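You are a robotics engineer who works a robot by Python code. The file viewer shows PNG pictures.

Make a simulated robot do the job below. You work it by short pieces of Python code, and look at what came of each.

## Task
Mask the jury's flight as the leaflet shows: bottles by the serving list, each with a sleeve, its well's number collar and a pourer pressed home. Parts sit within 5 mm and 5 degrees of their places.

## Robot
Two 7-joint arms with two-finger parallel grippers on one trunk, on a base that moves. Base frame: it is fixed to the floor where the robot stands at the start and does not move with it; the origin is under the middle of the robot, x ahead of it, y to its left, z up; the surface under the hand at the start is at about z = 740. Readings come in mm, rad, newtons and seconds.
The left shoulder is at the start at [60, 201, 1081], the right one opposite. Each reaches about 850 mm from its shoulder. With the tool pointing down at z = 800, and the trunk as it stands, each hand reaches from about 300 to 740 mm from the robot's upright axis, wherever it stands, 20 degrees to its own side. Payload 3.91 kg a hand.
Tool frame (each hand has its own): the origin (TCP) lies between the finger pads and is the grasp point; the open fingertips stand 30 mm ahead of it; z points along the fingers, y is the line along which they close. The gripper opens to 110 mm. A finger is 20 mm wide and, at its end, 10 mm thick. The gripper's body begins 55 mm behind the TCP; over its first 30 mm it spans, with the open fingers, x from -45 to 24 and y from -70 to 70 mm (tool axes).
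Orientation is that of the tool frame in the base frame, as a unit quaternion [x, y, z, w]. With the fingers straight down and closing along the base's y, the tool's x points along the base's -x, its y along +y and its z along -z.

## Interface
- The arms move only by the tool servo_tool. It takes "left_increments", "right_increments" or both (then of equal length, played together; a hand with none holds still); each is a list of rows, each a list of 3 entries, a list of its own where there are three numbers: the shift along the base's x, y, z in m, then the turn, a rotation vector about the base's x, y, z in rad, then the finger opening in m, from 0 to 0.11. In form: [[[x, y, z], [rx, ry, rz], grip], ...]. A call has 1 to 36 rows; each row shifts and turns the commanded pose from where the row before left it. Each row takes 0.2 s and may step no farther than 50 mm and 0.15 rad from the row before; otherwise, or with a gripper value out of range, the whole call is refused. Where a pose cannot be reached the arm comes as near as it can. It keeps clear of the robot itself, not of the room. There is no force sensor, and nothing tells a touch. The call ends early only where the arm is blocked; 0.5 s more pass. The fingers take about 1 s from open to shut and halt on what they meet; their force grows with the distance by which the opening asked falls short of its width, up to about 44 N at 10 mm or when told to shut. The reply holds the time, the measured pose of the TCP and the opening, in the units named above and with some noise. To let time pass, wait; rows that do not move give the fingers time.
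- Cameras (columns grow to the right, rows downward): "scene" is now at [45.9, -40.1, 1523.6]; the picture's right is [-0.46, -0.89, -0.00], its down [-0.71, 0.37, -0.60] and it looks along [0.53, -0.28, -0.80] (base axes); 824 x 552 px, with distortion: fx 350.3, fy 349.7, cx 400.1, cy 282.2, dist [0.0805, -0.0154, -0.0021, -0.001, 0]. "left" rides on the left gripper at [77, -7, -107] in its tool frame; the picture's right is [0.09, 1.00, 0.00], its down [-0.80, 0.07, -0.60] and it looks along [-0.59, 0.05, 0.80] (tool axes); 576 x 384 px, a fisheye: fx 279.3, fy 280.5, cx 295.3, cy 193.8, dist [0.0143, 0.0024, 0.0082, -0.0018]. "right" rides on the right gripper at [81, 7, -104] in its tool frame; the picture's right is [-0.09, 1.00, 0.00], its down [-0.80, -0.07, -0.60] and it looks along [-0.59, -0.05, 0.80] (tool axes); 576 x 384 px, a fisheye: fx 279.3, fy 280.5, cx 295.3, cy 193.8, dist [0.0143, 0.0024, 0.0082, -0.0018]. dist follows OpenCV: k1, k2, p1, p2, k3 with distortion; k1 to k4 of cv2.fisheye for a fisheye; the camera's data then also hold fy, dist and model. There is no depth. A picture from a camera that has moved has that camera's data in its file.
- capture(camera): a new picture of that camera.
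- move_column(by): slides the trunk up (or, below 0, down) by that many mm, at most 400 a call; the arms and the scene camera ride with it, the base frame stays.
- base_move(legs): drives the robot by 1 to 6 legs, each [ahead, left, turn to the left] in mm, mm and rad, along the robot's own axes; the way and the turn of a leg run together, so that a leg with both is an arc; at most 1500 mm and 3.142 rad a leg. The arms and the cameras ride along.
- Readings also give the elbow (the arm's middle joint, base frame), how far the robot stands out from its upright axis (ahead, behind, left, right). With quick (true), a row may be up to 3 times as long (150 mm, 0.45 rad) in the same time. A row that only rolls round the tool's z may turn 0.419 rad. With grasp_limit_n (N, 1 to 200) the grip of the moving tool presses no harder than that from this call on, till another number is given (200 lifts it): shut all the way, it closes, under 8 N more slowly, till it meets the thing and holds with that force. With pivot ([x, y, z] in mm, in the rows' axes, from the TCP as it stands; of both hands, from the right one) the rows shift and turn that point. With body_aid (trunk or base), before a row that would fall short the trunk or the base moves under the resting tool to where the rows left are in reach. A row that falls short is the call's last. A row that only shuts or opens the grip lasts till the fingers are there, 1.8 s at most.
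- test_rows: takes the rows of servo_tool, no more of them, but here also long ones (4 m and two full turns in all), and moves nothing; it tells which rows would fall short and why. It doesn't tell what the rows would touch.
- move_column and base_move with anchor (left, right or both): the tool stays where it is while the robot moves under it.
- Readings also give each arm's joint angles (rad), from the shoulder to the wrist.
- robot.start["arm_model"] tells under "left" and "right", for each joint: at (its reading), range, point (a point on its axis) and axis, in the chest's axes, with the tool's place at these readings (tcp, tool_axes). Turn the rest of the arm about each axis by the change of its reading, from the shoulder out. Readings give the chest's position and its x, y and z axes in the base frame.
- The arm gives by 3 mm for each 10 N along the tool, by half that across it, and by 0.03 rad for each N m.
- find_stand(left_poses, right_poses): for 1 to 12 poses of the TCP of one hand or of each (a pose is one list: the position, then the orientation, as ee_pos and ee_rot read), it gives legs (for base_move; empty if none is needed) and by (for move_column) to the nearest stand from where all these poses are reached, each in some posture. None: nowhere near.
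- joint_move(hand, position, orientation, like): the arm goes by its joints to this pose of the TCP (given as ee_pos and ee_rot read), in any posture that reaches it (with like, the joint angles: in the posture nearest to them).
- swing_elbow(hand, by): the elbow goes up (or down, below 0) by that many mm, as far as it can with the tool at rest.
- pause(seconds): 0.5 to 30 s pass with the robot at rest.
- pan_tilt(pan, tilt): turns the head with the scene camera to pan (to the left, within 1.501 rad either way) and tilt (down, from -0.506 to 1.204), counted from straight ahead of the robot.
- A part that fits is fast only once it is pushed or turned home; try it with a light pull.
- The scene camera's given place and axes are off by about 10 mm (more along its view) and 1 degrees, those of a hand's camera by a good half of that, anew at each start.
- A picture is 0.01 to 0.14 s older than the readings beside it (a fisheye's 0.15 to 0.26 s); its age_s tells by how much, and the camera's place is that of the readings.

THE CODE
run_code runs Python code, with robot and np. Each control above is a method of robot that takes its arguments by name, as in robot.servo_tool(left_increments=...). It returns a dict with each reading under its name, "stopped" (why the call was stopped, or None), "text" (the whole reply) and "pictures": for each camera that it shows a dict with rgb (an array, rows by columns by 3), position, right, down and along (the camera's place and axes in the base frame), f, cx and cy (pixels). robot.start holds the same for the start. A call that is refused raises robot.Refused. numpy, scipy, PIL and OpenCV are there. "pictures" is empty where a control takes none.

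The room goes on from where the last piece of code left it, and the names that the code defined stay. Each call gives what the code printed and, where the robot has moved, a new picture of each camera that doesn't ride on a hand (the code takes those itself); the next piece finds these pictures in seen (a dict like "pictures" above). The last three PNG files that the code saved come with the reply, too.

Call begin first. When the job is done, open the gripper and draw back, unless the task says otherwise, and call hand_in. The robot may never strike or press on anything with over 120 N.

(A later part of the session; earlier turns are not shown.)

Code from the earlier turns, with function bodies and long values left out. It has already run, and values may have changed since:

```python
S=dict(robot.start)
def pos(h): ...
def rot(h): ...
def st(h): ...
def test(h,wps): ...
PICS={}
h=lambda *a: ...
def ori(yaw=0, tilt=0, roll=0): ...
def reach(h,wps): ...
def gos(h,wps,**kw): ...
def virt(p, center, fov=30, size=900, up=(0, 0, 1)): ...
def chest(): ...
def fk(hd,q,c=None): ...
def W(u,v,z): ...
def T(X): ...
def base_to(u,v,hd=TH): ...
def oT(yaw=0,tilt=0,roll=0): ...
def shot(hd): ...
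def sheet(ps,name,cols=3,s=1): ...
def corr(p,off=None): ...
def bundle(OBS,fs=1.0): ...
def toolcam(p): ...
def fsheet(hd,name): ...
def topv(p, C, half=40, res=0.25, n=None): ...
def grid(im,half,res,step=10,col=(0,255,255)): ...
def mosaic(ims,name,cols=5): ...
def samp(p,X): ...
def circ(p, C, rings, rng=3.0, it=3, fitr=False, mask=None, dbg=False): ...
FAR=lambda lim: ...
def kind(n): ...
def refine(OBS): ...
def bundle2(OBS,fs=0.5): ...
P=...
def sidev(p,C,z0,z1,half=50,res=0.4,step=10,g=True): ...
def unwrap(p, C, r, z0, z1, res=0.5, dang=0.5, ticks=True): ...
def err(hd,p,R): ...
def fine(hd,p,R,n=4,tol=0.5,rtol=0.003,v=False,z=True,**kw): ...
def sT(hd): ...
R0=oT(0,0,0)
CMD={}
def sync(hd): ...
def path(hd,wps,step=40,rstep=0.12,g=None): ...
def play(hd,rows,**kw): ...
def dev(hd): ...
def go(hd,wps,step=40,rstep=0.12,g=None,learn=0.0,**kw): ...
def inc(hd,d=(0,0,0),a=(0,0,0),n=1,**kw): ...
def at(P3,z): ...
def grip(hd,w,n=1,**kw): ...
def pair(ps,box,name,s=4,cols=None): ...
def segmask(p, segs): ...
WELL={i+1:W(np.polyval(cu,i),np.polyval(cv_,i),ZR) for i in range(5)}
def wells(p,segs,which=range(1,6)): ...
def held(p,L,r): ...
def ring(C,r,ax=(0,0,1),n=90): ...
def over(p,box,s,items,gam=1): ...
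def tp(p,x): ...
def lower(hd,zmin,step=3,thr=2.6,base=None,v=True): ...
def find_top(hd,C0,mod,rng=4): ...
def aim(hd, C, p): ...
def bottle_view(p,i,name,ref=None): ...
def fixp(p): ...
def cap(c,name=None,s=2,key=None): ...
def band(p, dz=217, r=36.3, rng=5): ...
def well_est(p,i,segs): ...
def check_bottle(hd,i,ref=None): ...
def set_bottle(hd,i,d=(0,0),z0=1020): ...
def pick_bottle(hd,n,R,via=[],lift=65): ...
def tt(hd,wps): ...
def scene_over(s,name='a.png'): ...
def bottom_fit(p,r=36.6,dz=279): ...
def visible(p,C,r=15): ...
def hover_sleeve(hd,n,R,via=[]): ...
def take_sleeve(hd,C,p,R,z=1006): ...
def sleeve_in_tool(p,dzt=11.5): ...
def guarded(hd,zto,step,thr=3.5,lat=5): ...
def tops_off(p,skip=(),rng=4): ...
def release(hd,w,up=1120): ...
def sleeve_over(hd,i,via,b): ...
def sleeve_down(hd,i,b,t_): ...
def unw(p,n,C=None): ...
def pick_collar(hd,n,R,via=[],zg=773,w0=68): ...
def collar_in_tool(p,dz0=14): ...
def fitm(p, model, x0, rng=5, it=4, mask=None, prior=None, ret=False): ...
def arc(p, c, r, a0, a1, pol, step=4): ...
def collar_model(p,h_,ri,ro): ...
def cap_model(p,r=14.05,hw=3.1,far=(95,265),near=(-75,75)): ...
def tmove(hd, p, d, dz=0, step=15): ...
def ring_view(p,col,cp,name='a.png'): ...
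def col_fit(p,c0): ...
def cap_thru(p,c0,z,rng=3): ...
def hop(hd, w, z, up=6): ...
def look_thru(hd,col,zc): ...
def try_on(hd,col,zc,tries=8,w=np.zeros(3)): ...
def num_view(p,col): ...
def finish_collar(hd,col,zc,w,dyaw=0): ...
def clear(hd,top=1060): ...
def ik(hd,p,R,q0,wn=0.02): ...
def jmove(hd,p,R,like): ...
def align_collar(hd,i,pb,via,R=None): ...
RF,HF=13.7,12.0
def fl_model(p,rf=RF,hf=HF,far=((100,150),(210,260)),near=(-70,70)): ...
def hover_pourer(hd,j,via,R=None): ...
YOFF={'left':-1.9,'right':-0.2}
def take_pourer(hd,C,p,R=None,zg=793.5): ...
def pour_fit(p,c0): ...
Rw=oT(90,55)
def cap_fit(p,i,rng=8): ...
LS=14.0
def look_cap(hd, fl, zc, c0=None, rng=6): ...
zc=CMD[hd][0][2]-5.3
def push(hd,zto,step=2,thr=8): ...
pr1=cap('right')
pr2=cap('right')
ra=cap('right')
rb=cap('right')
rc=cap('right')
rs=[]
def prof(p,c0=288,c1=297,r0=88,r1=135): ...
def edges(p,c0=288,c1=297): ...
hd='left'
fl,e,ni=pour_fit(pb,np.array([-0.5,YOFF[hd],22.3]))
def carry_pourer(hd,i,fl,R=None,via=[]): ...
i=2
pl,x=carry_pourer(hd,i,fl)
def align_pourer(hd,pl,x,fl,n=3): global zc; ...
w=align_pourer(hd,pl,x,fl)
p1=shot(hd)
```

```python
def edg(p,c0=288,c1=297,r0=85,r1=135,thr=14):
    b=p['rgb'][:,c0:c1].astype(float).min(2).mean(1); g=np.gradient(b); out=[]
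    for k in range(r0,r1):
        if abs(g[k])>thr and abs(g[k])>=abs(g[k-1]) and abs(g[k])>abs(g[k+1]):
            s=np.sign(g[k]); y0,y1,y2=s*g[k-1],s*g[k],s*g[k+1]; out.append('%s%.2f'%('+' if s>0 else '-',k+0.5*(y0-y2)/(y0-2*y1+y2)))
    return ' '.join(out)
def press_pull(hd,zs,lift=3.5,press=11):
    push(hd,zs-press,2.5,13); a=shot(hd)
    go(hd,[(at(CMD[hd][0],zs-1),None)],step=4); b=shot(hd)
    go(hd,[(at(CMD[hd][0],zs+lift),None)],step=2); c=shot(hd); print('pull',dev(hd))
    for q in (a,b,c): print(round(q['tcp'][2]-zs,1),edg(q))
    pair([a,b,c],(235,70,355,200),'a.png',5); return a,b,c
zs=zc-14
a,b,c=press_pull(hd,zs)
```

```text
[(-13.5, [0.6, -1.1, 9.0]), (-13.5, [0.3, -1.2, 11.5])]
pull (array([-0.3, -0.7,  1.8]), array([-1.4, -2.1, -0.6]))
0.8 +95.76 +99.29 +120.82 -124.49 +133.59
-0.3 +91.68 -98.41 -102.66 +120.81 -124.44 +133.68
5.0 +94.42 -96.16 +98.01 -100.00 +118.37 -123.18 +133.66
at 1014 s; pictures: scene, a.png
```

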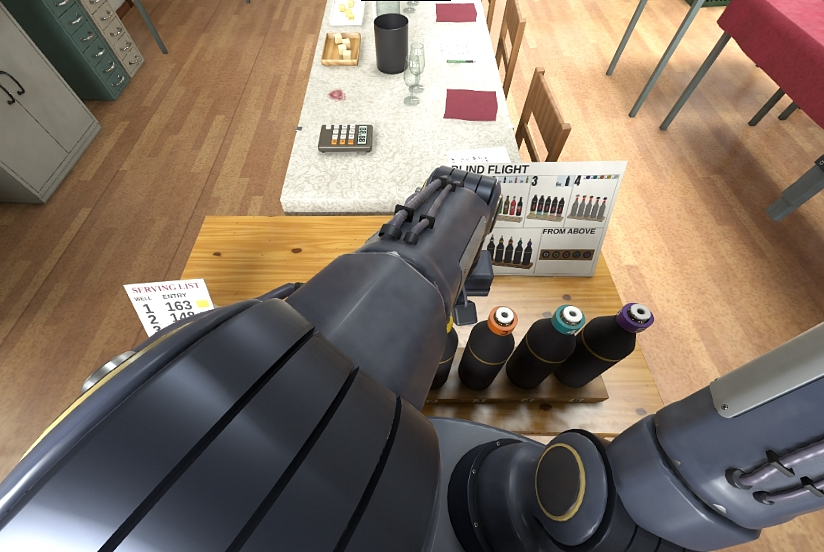

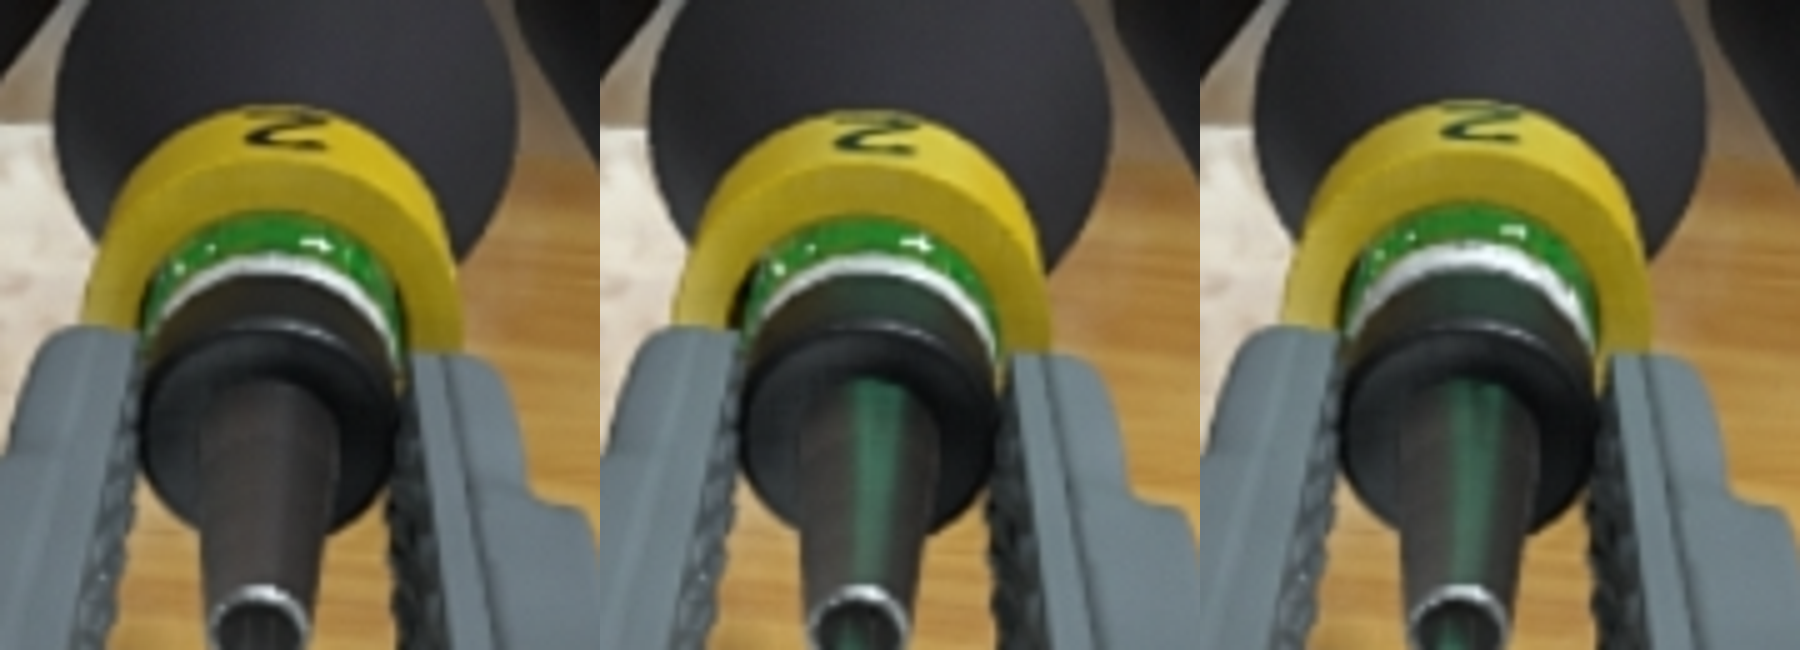

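```python
def edg2(p,c0,c1,r0,r1,ch=None,thr=4):
    a=p['rgb'][:,c0:c1].astype(float); b=(a.mean(2) if ch is None else a[...,ch]).mean(1); g=np.gradient(b); out=[]
    for k in range(r0,r1):
        if abs(g[k])>thr and abs(g[k])>=abs(g[k-1]) and abs(g[k])>abs(g[k+1]):
            s=np.sign(g[k]); y0,y1,y2=s*g[k-1],s*g[k],s*g[k+1]; out.append('%s%.2f'%('+' if s>0 else '-',k+0.5*(y0-y2)/(y0-2*y1+y2)))
    return ' '.join(out)
for n,q in [('1raised',pr1),('1pressed',pr2),('open',ra),('regrip',rb),('pressed',rc)]+[('pull%d'%k,q) for k,q in enumerate(rs)]:
    print(n,edg2(q,321,328,88,146,2))
print([k for k in PICS])
s=seen['scene']; pair([s],(436,220,486,280),'a.png',14)
```

```text
1raised +93.12 -95.95 +102.20 -105.14 +108.22 -132.69 +139.40
1pressed +93.03 -96.07 +102.23 +105.02 -130.03 -133.89 +136.24
open +92.68 -95.93 +102.21 -106.55 +109.27 -135.16 -138.82 +141.50
regrip +92.96 -95.93 +102.30 -106.23 +109.94 -135.05 +141.99
pressed +92.23 -95.81 +101.81 -106.41 +109.43 -134.85 +141.15
pull0 +91.99 -95.68 +101.83 -106.05 +109.32 -134.61 -138.82 +141.03
pull1 +92.26 -95.79 +102.09 -106.43 +109.55 -135.05 -138.85 +141.27
pull2 +92.53 -95.86 +102.21 -106.45 +109.84 -135.27 +141.50
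pull3 +92.63 -95.84 +102.28 -106.00 +110.01 -135.29 +141.97
['l1', 'r1', 's1', 'r2', 'r3', 'r4', 'l2', 'l3', 's2', 's3']
at 1014 s; pictures: a.png
```

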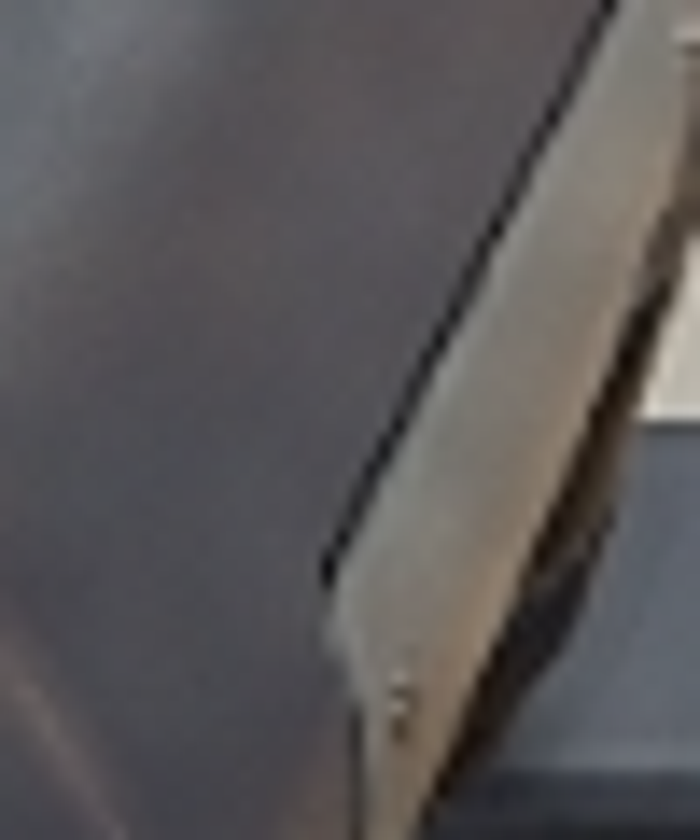

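```python
def weak_pull(hd,zs,N=3,lift=5):
    go(hd,[(at(CMD[hd][0],zs-1),None)],step=4)
    grip(hd,0,n=2,grasp_limit_n=N); b=shot(hd); print('weak width',S[hd+'_width'])
    go(hd,[(at(CMD[hd][0],zs+lift),None)],step=1.5); c=shot(hd); print('pull',dev(hd),S[hd+'_width'])
    for q in (b,c): print(round(q['tcp'][2]-zs,1),edg(q))
    return b,c
push(hd,zs-11,2.5,13); a=shot(hd); print(edg(a))
b,c=weak_pull(hd,zs)
pair([a,b,c],(235,70,355,215),'a.png',5)
```

```text
[(-12.2, [-1.7, -0.5, 0.8]), (-13.1, [-0.6, -0.3, 2.4]), (-13.1, [0.0, -0.7, 4.9]), (-13.1, [-0.1, -0.7, 7.4]), (-13.9, [0.8, -0.3, 9.1]), (-14.0, [0.9, -0.5, 11.0])]
+90.45 -97.21 +99.04 -101.06 +120.97 -124.59 +133.74
weak width 27.2
pull (array([ 0.2, -0.8,  1.5]), array([-5.4, -2.5, -0.6])) 27.3
0.1 +92.78 -94.97 +97.15 -99.30 +101.24 -103.30 +116.70 +120.93 -124.65 +133.74
6.0 +89.52 +93.93 -95.92 -99.38 +118.33 -122.94
at 1022 s; pictures: scene, a.png
```

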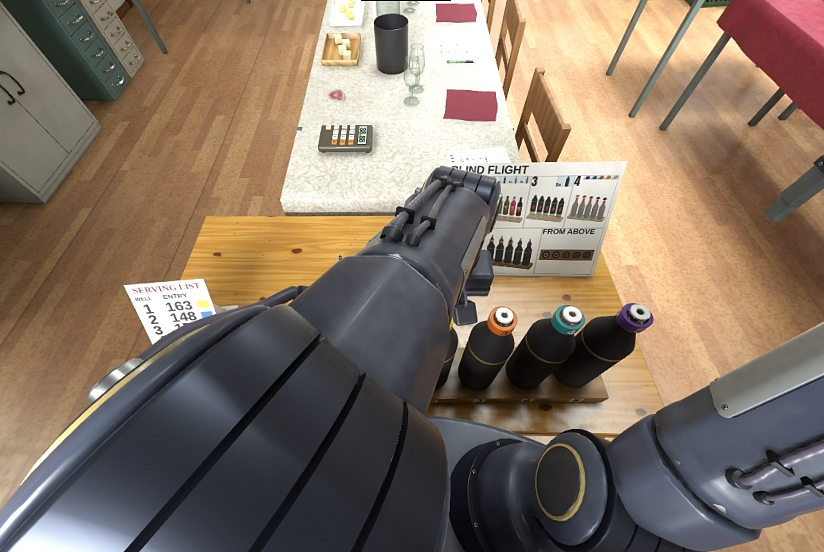

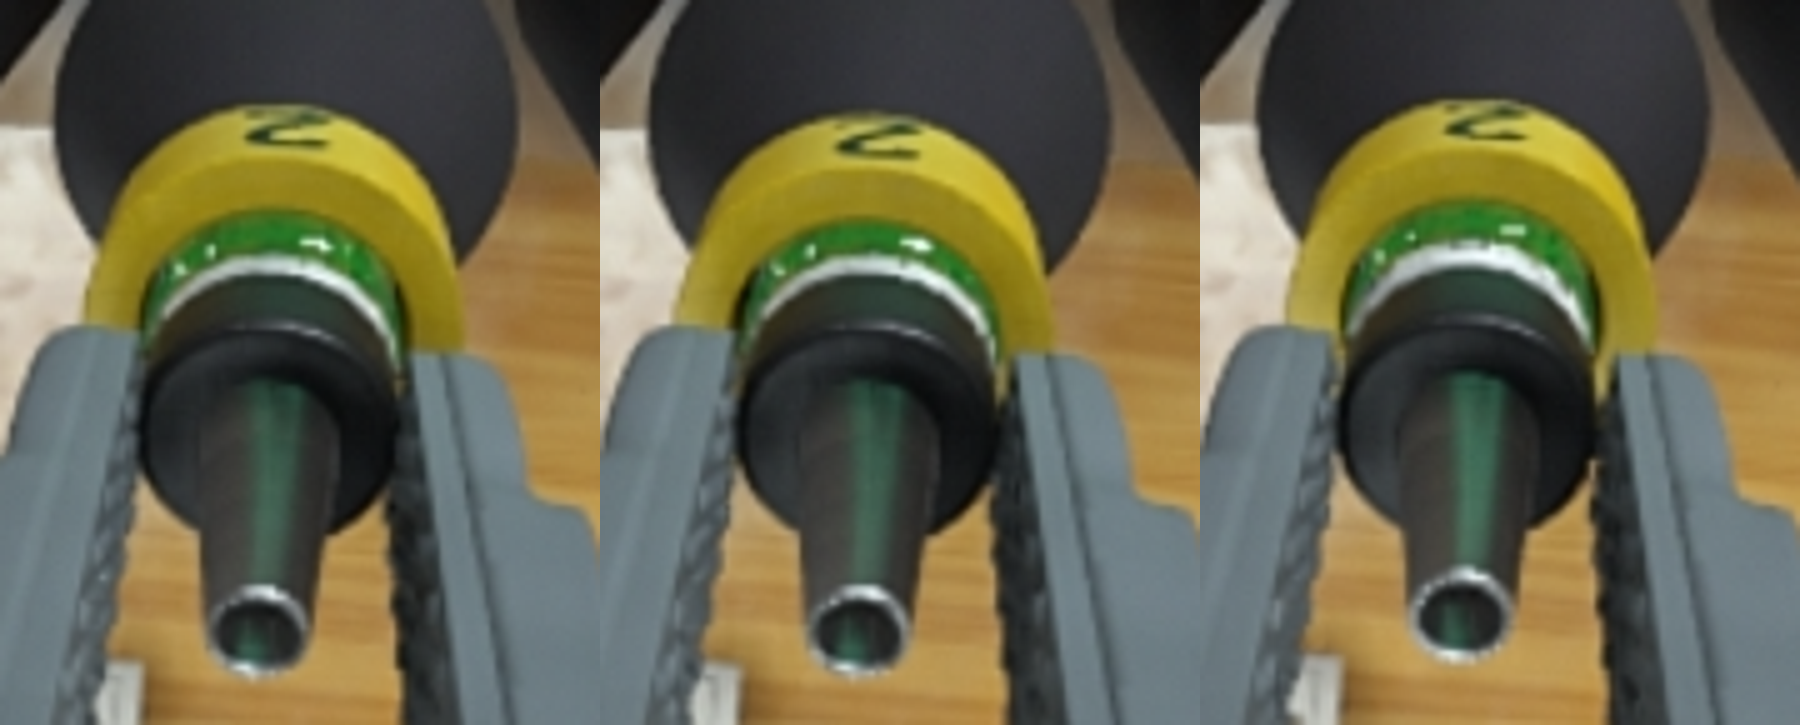

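```python
gos('right',[(W(560,-600,1230),oT(45,25)),(W(503,-437,1200),Rw)])
gos('right',[(W(492,-345,1124.5),Rw)],step=15); print(clear('right'),dev('right'))
r0_=shot('right'); l0_=cap('left')
pair([r0_],(280,40,370,170),'a.png',8); print(edg2(r0_,321,328,80,150,2)); print(dev('left'))
```

```text
108 (array([-1.7, -0.3, -1.9]), array([ 4.3, -1.6,  2.6]))
+91.66 -94.61 +96.94 +101.08 -105.92 +116.11 +119.50 -143.17 -147.16
(array([ 0.1, -1. ,  1.3]), array([-3.4, -2.3,  1.4]))
at 1028 s; pictures: scene, a.png
```

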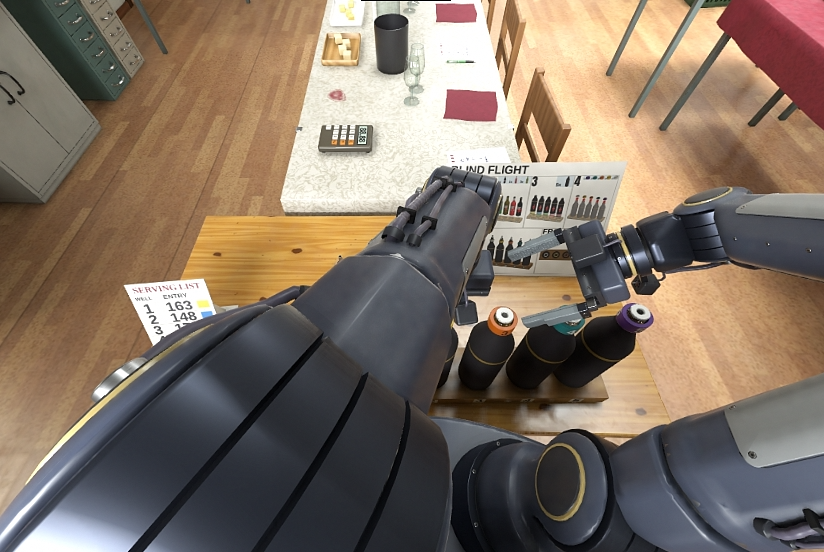

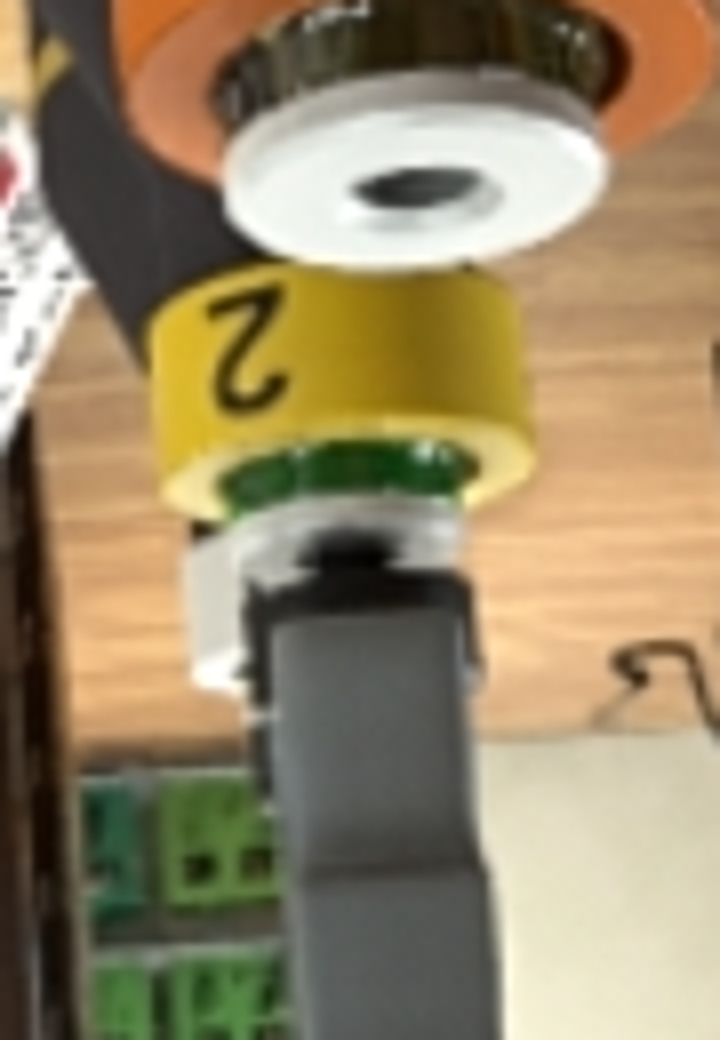

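```python
grip(hd,36,n=2,grasp_limit_n=200); l1_=shot(hd); r1_=cap('right')
print(edg2(r1_,321,328,80,150,2)); print(edg(l1_))
pair([r0_,r1_],(295,70,355,160),'a.png',10); pair([l0_,l1_],(235,70,355,215),'b.png',5)
```

```text
+91.38 -94.56 +100.91 -105.32 +115.44 -142.58 -146.94 +149.46
+89.52 +93.71 -95.87 -99.40 +114.47 +118.44 -122.23 +130.62 -133.14
at 1029 s; pictures: scene, a.png, b.png
```

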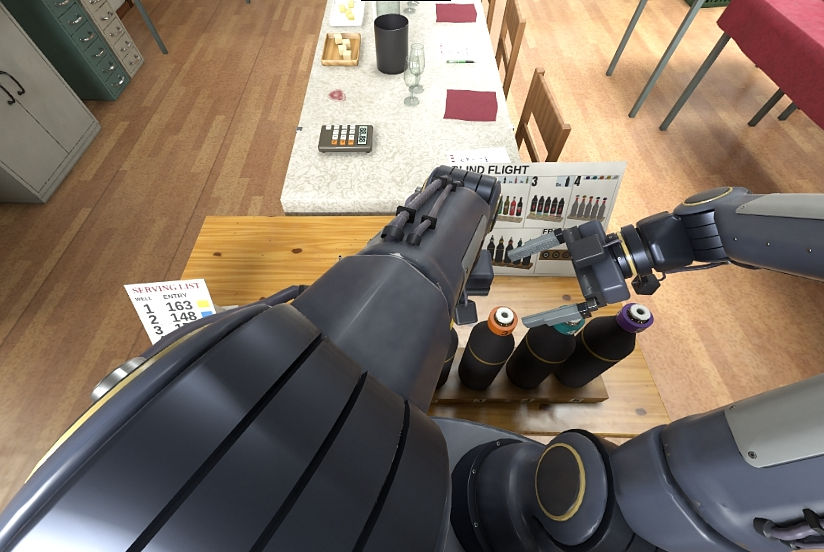

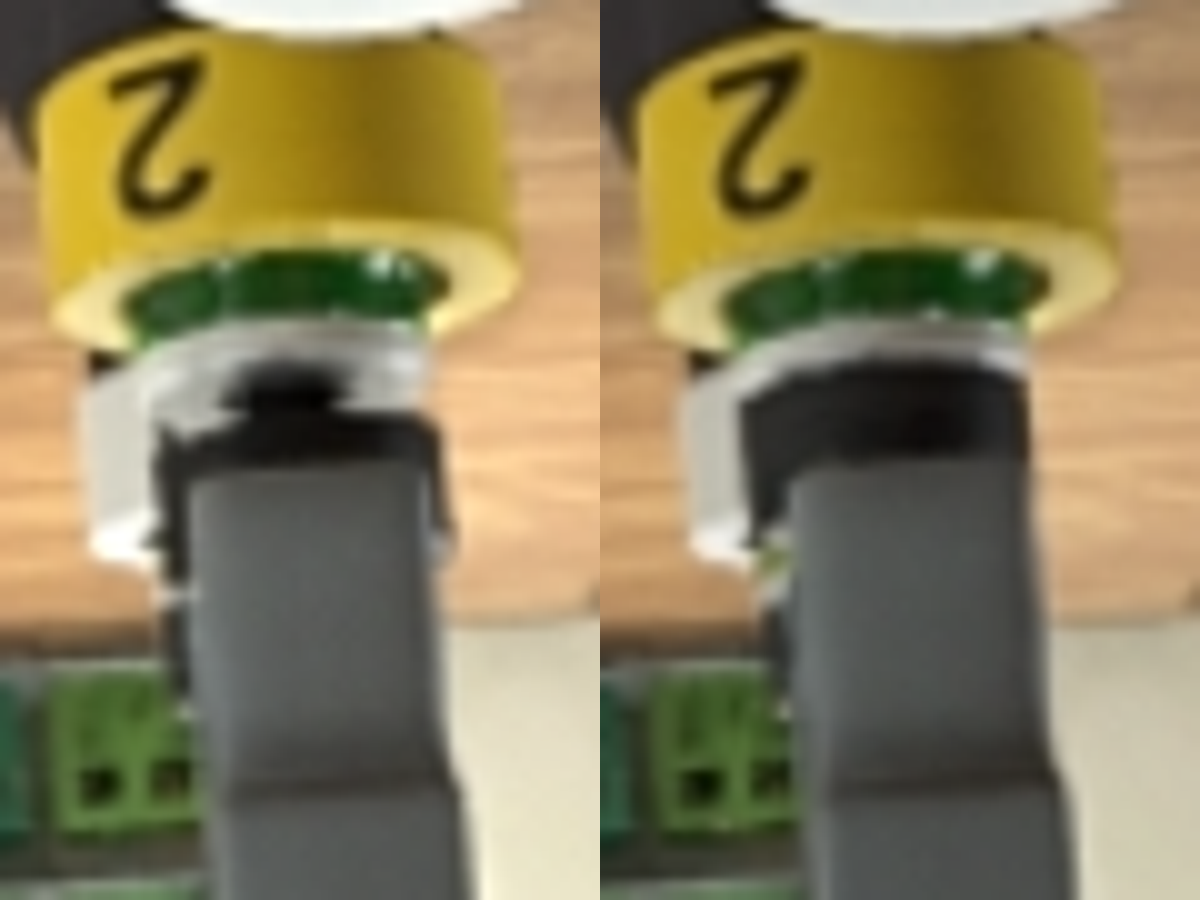

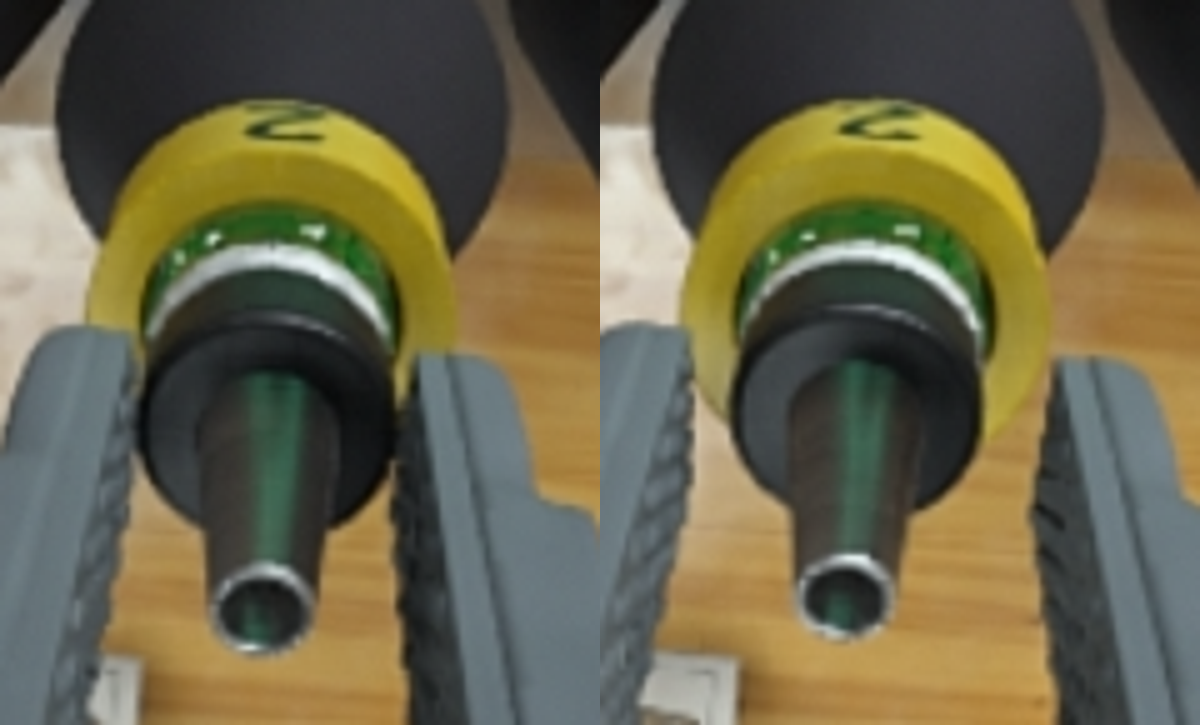

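```python
ztop=zs+5.8   # TCP height with the fingertips on the flange's top
gos(hd,[(at(CMD[hd][0],ztop+5),None)],step=4); print(grip(hd,19,n=2))
a=shot(hd); ra=cap('right')
push(hd,ztop-10.5,2.5,14); b=shot(hd); rb=cap('right')
gos(hd,[(at(CMD[hd][0],ztop+4),None)],step=4); c=shot(hd); rc=cap('right')
for q in (ra,rb,rc): print(edg2(q,321,328,80,150,2))
pair([ra,rb,rc],(295,70,355,160),'a.png',8); pair([a,b,c],(235,70,355,215),'b.png',5)
```

```text
19.4
[(-3.8, [-0.4, 0.2, 1.9]), (-6.5, [-0.6, -0.4, 1.7]), (-6.5, [-0.4, -0.3, 4.2]), (-6.5, [-0.6, -0.4, 6.7]), (-6.6, [-0.7, -0.2, 9.1]), (-6.6, [-0.7, -0.4, 11.6]), (-6.6, [-0.7, -0.4, 12.1])]
+91.66 -94.45 +96.95 +101.03 -105.17 +120.18 +124.45
+91.29 -94.07 +100.36 -105.06 +117.95 -144.94
+91.29 -94.05 +100.50 -105.21 +120.62 +124.92 -148.15
at 1037 s; pictures: scene, a.png, b.png
```

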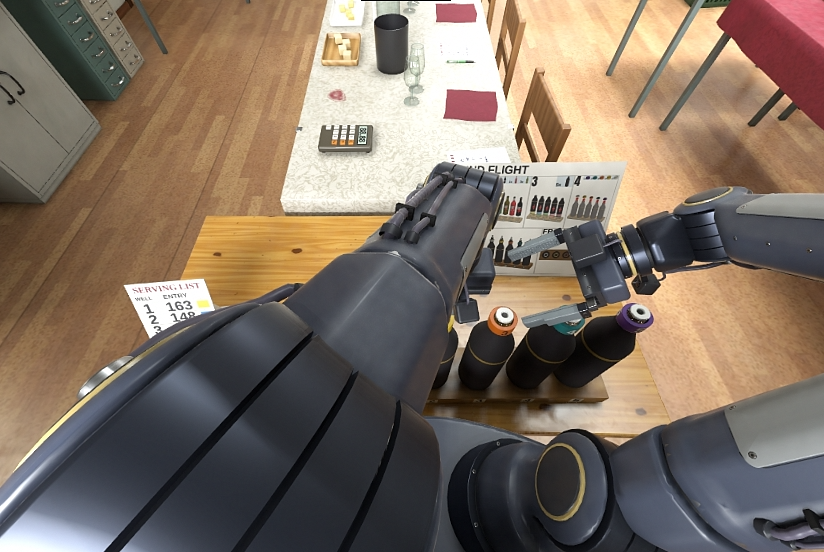

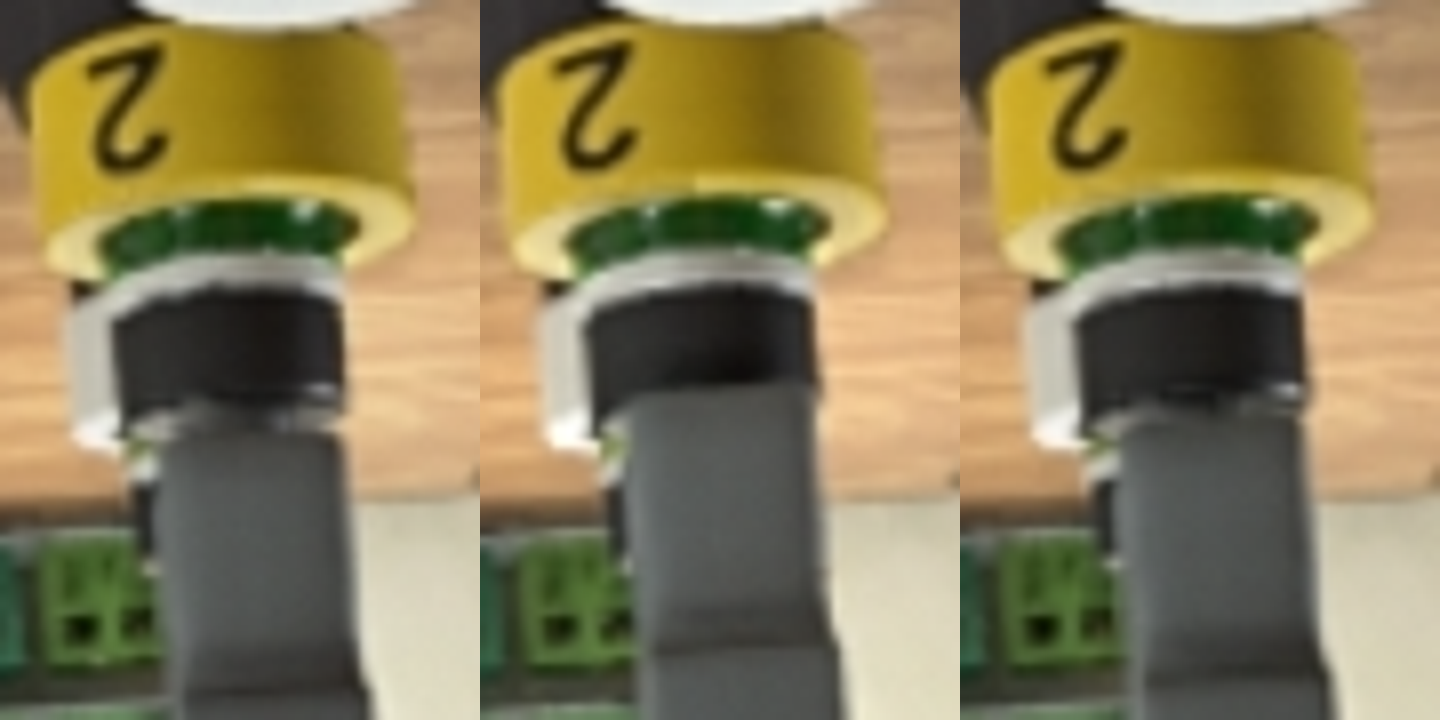

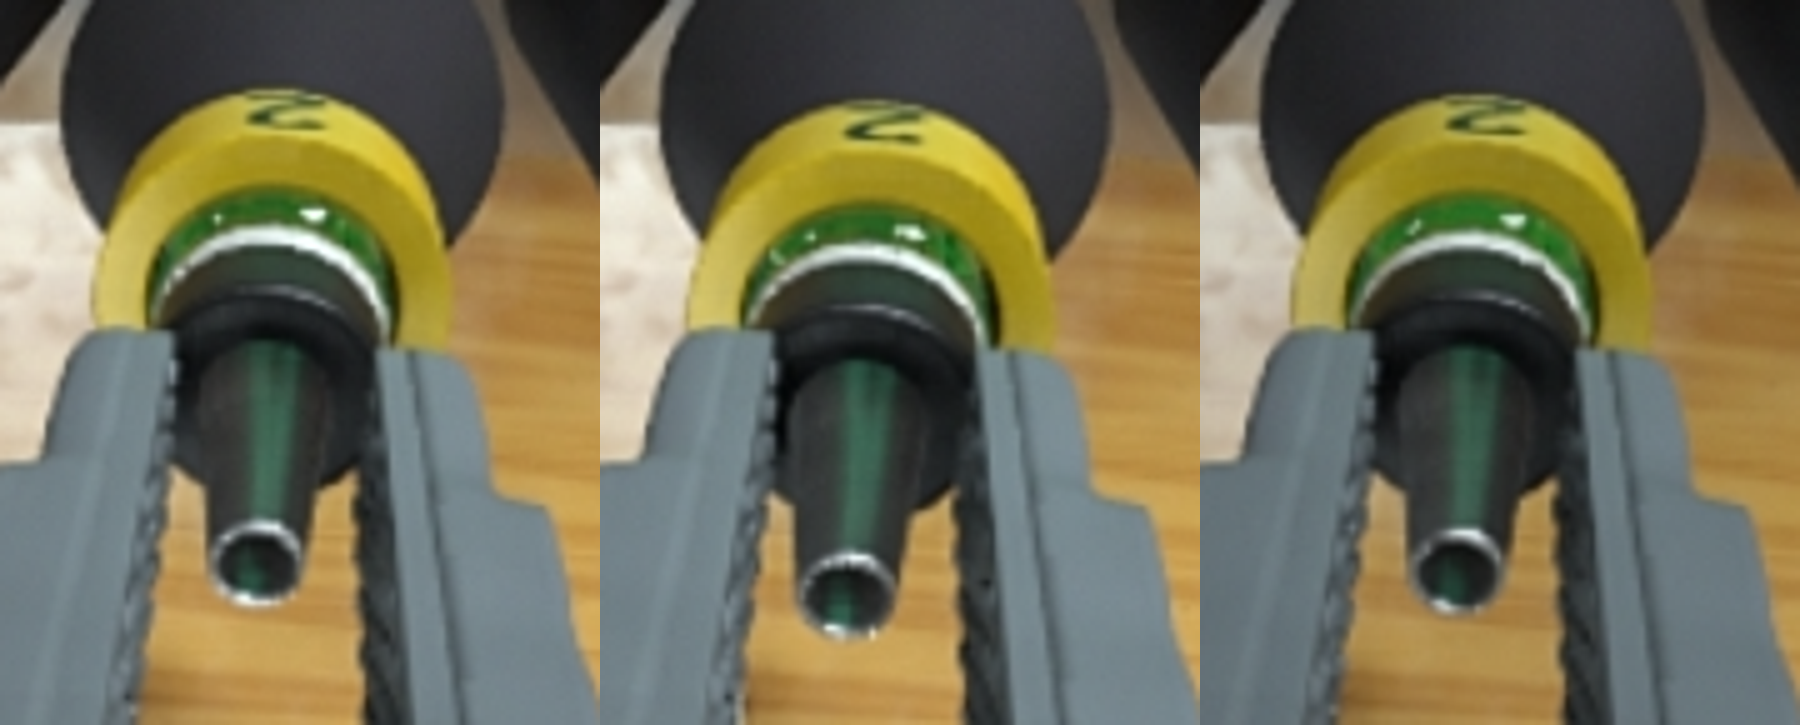

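```python
def weak_test(hd,zg,N=3,steps=(2,4,6),side='right',box=(295,70,355,160),cols=(321,328)):
    grip(hd,36,n=2); gos(hd,[(at(CMD[hd][0],zg),None)],step=4)
    print('width',grip(hd,0,n=3,grasp_limit_n=N)); L=[shot(hd)]; Rr=[cap(side)] if side else []
    for dz in steps:
        go(hd,[(at(CMD[hd][0],zg+dz),None)],step=1); L.append(shot(hd))
        if side: Rr.append(cap(side))
        print(dz,np.round(dev(hd)[0],1),S[hd+'_width'])
    for q in L: print(edg(q))
    for q in Rr: print(edg2(q,*cols,80,150,2))
    if side: pair(Rr,box,'a.png',7)
    pair(L,(245,70,345,215),'b.png',4); return L,Rr
L,Rr=weak_test(hd,zs-2)
```

```text
width 27.7
2 [-1.2 -1.1  0.6] 27.8
4 [-0.2  0.8  0.8] 27.8
6 [-0.5 -0.2  1.3] 28.0
-96.19 +98.11 -100.24 +102.21 -104.24 +119.24 +123.77 -127.26
+92.81 +97.79 -99.52 -103.38 +122.97 -126.36
+95.93 -97.79 -101.58 +116.88 +121.20 -124.91 +133.97
-97.34 +99.19 +119.63 -123.16 +131.63 -134.21
+91.23 -94.40 +101.04 -105.56 +108.40 -135.69 +141.70
+91.28 -94.49 +100.89 -104.87 +109.32 -136.61 +142.76
+91.29 -94.67 +100.80 -105.18 +111.70 -138.12 +145.18
+91.37 -94.41 +101.13 -105.64 +114.29 -141.79 +148.09
at 1045 s; pictures: scene, a.png, b.png
```

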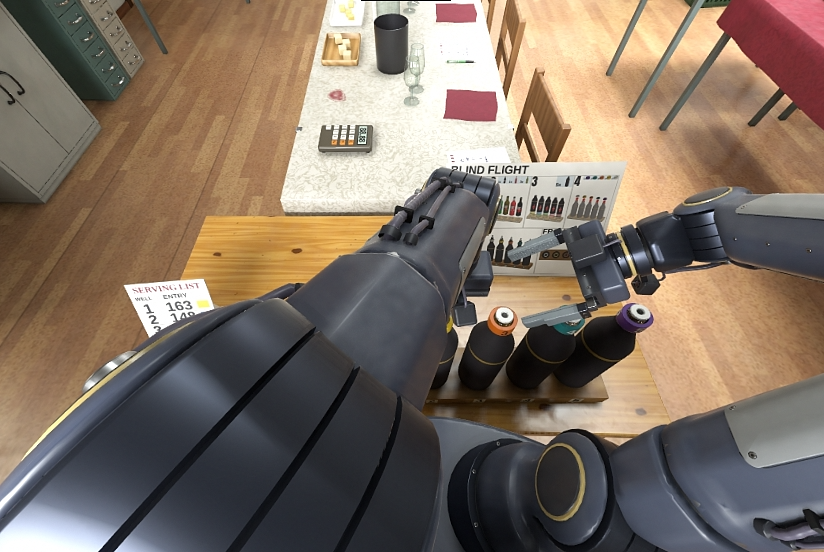

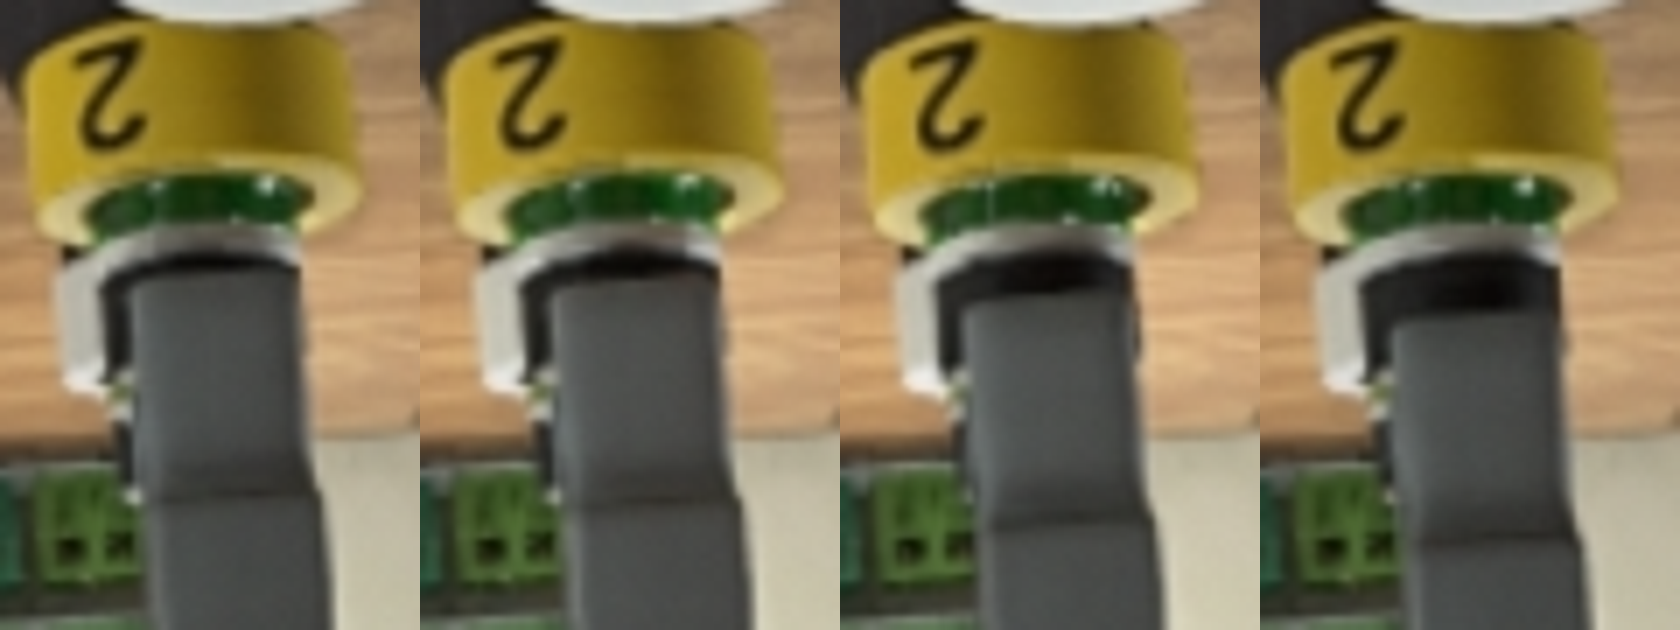

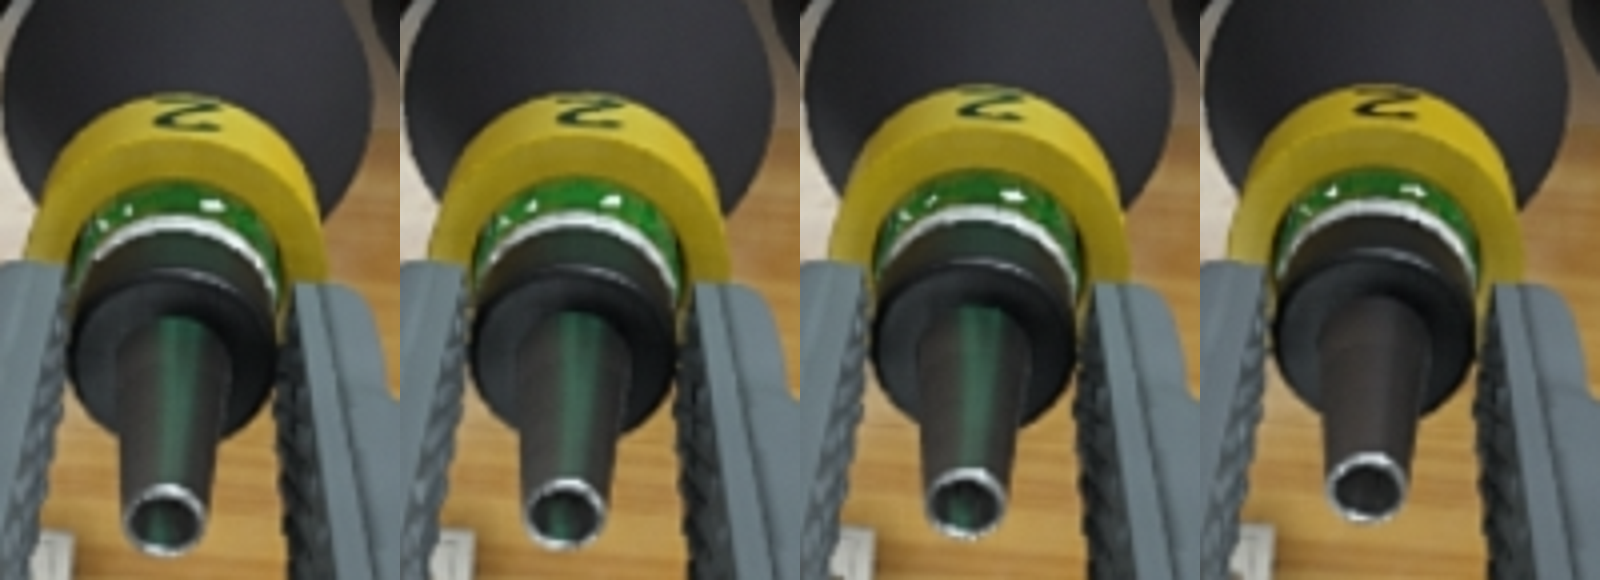

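```python
grip(hd,36,n=2,grasp_limit_n=200); grip(hd,50)
gos(hd,[(at(CMD[hd][0],1150),None)],step=20); r=shot('right'); pair([r],(295,70,355,160),'b.png',8)
gos('right',[(W(503,-437,1200),Rw)],step=20)
gos('right',[(W(560,-600,1230),oT(45,25)),(W(540,-690,1230),R0)])
C,p,x=hover_pourer(hd,4,[(at(CMD[hd][0],1185),R0),(W(600,-150,1185),R0),(W(732,28,1180),R0)])
print(T(C),S['left_joint angles'])
pair([p],(215,20,375,240),'a.png',4)
```

```text
flange [-1.5  1.  75.9] expected [-1.7  0.7 78.2] 0.14 62 clear 199
[731.6  28.9 774.2] [-0.412, 1.3, -0.794, 1.278, 0.588, 0.812, -0.304]
at 1060 s; pictures: scene, b.png, a.png
```

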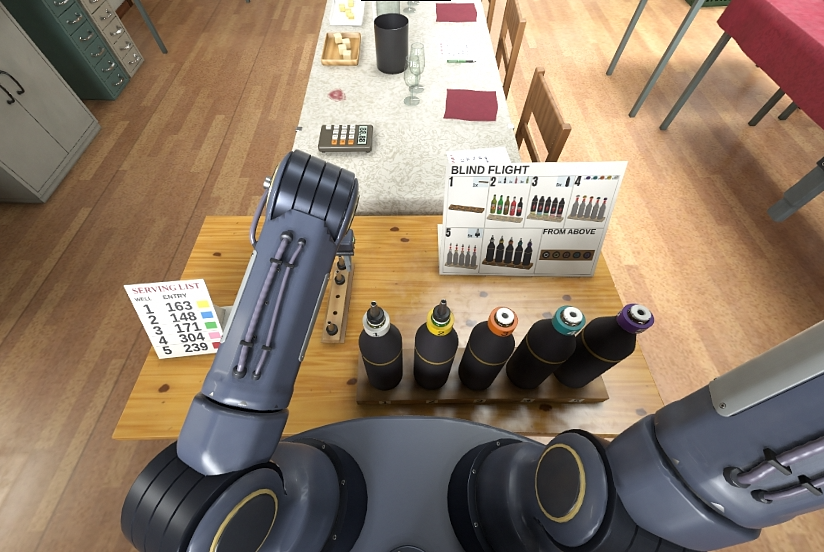

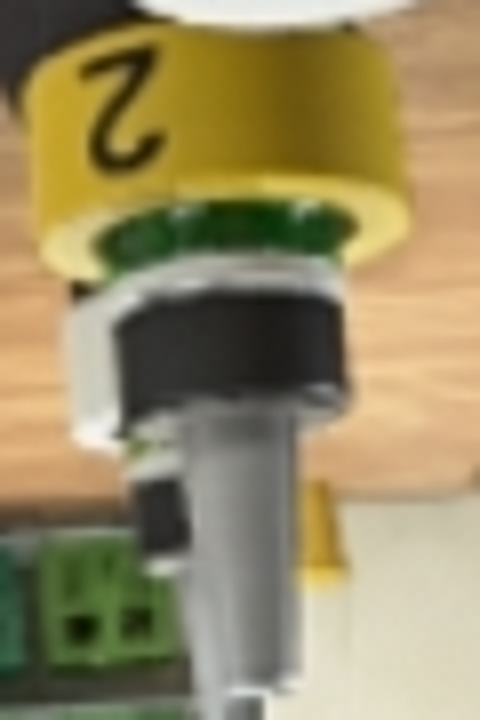

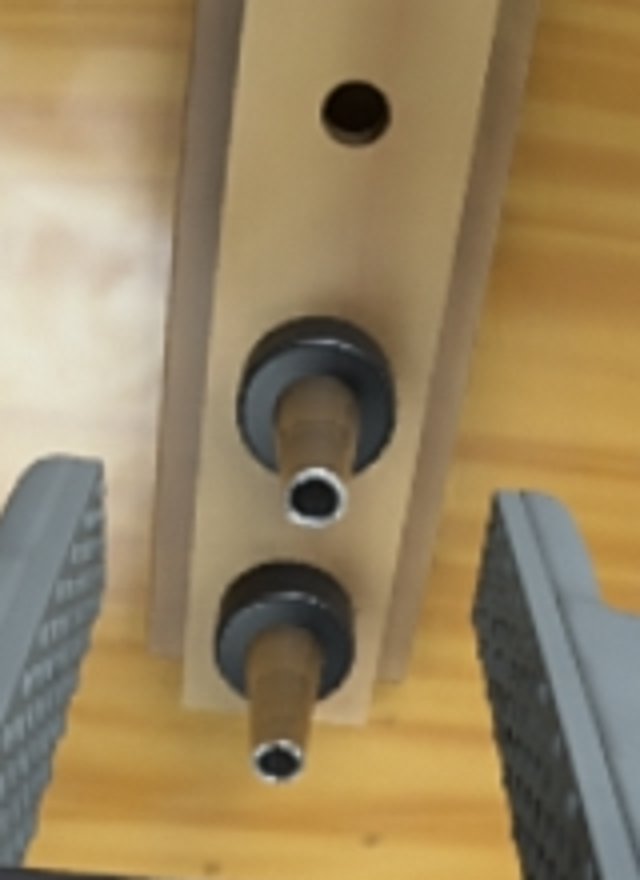

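```python
def clear2(hd,q=None,top=1104):
    tcp,Rm,pts,ax=fk(hd,S[hd+'_joint angles'] if q is None else q); ch=[pts[1],pts[3],pts[5]]; best=1e9
    for a,b in zip(ch[:-1],ch[1:]):
        X=a+(b-a)*np.linspace(0,1,20)[:,None]
        for j in WELL:
            d=np.hypot(np.linalg.norm(X[:,:2]-WELL[j][:2],axis=1),np.maximum(X[:,2]-top,0)); best=min(best,d.min())
    return round(best),np.round(T(pts[3]))
pa,pb=take_pourer(hd,C,p,zg=795)
fl,e,ni=pour_fit(pb,np.array([-0.5,YOFF[hd],21.5])); print(fl,e,ni)
i=3; pl,x=carry_pourer(hd,i,fl); print(clear2(hd))
pair([pl],(215,0,375,240),'b.png',4)
```

```text
second look [-0.3 -2.8 39.4] 0.1 62 z top 773.7276006927859
(array([0.5, 0.6, 2.3]), array([-0.2,  2. , -4.4])) 172
width 26.3
(array([0.6, 0.4, 1.9]), array([ 1.8,  2.2, -4.4]))
(array([-0.3, -0.2,  0.9]), array([ 3.6,  4.4, -4.4]))
[-0.1 -2.  22.9] 0.1 40
cap [45.1 -1.5 66.5] expected [44.4 -0.5 66.7] 0.11 74 clear 142 [-1.456, 1.042, -0.965, 1.36, 0.541, 1.339, 0.517] cap at [ 468.9 -311.9 1057.5]
(231, array([ 246., -162., 1402.]))
at 1074 s; pictures: scene, a.png, b.png
```

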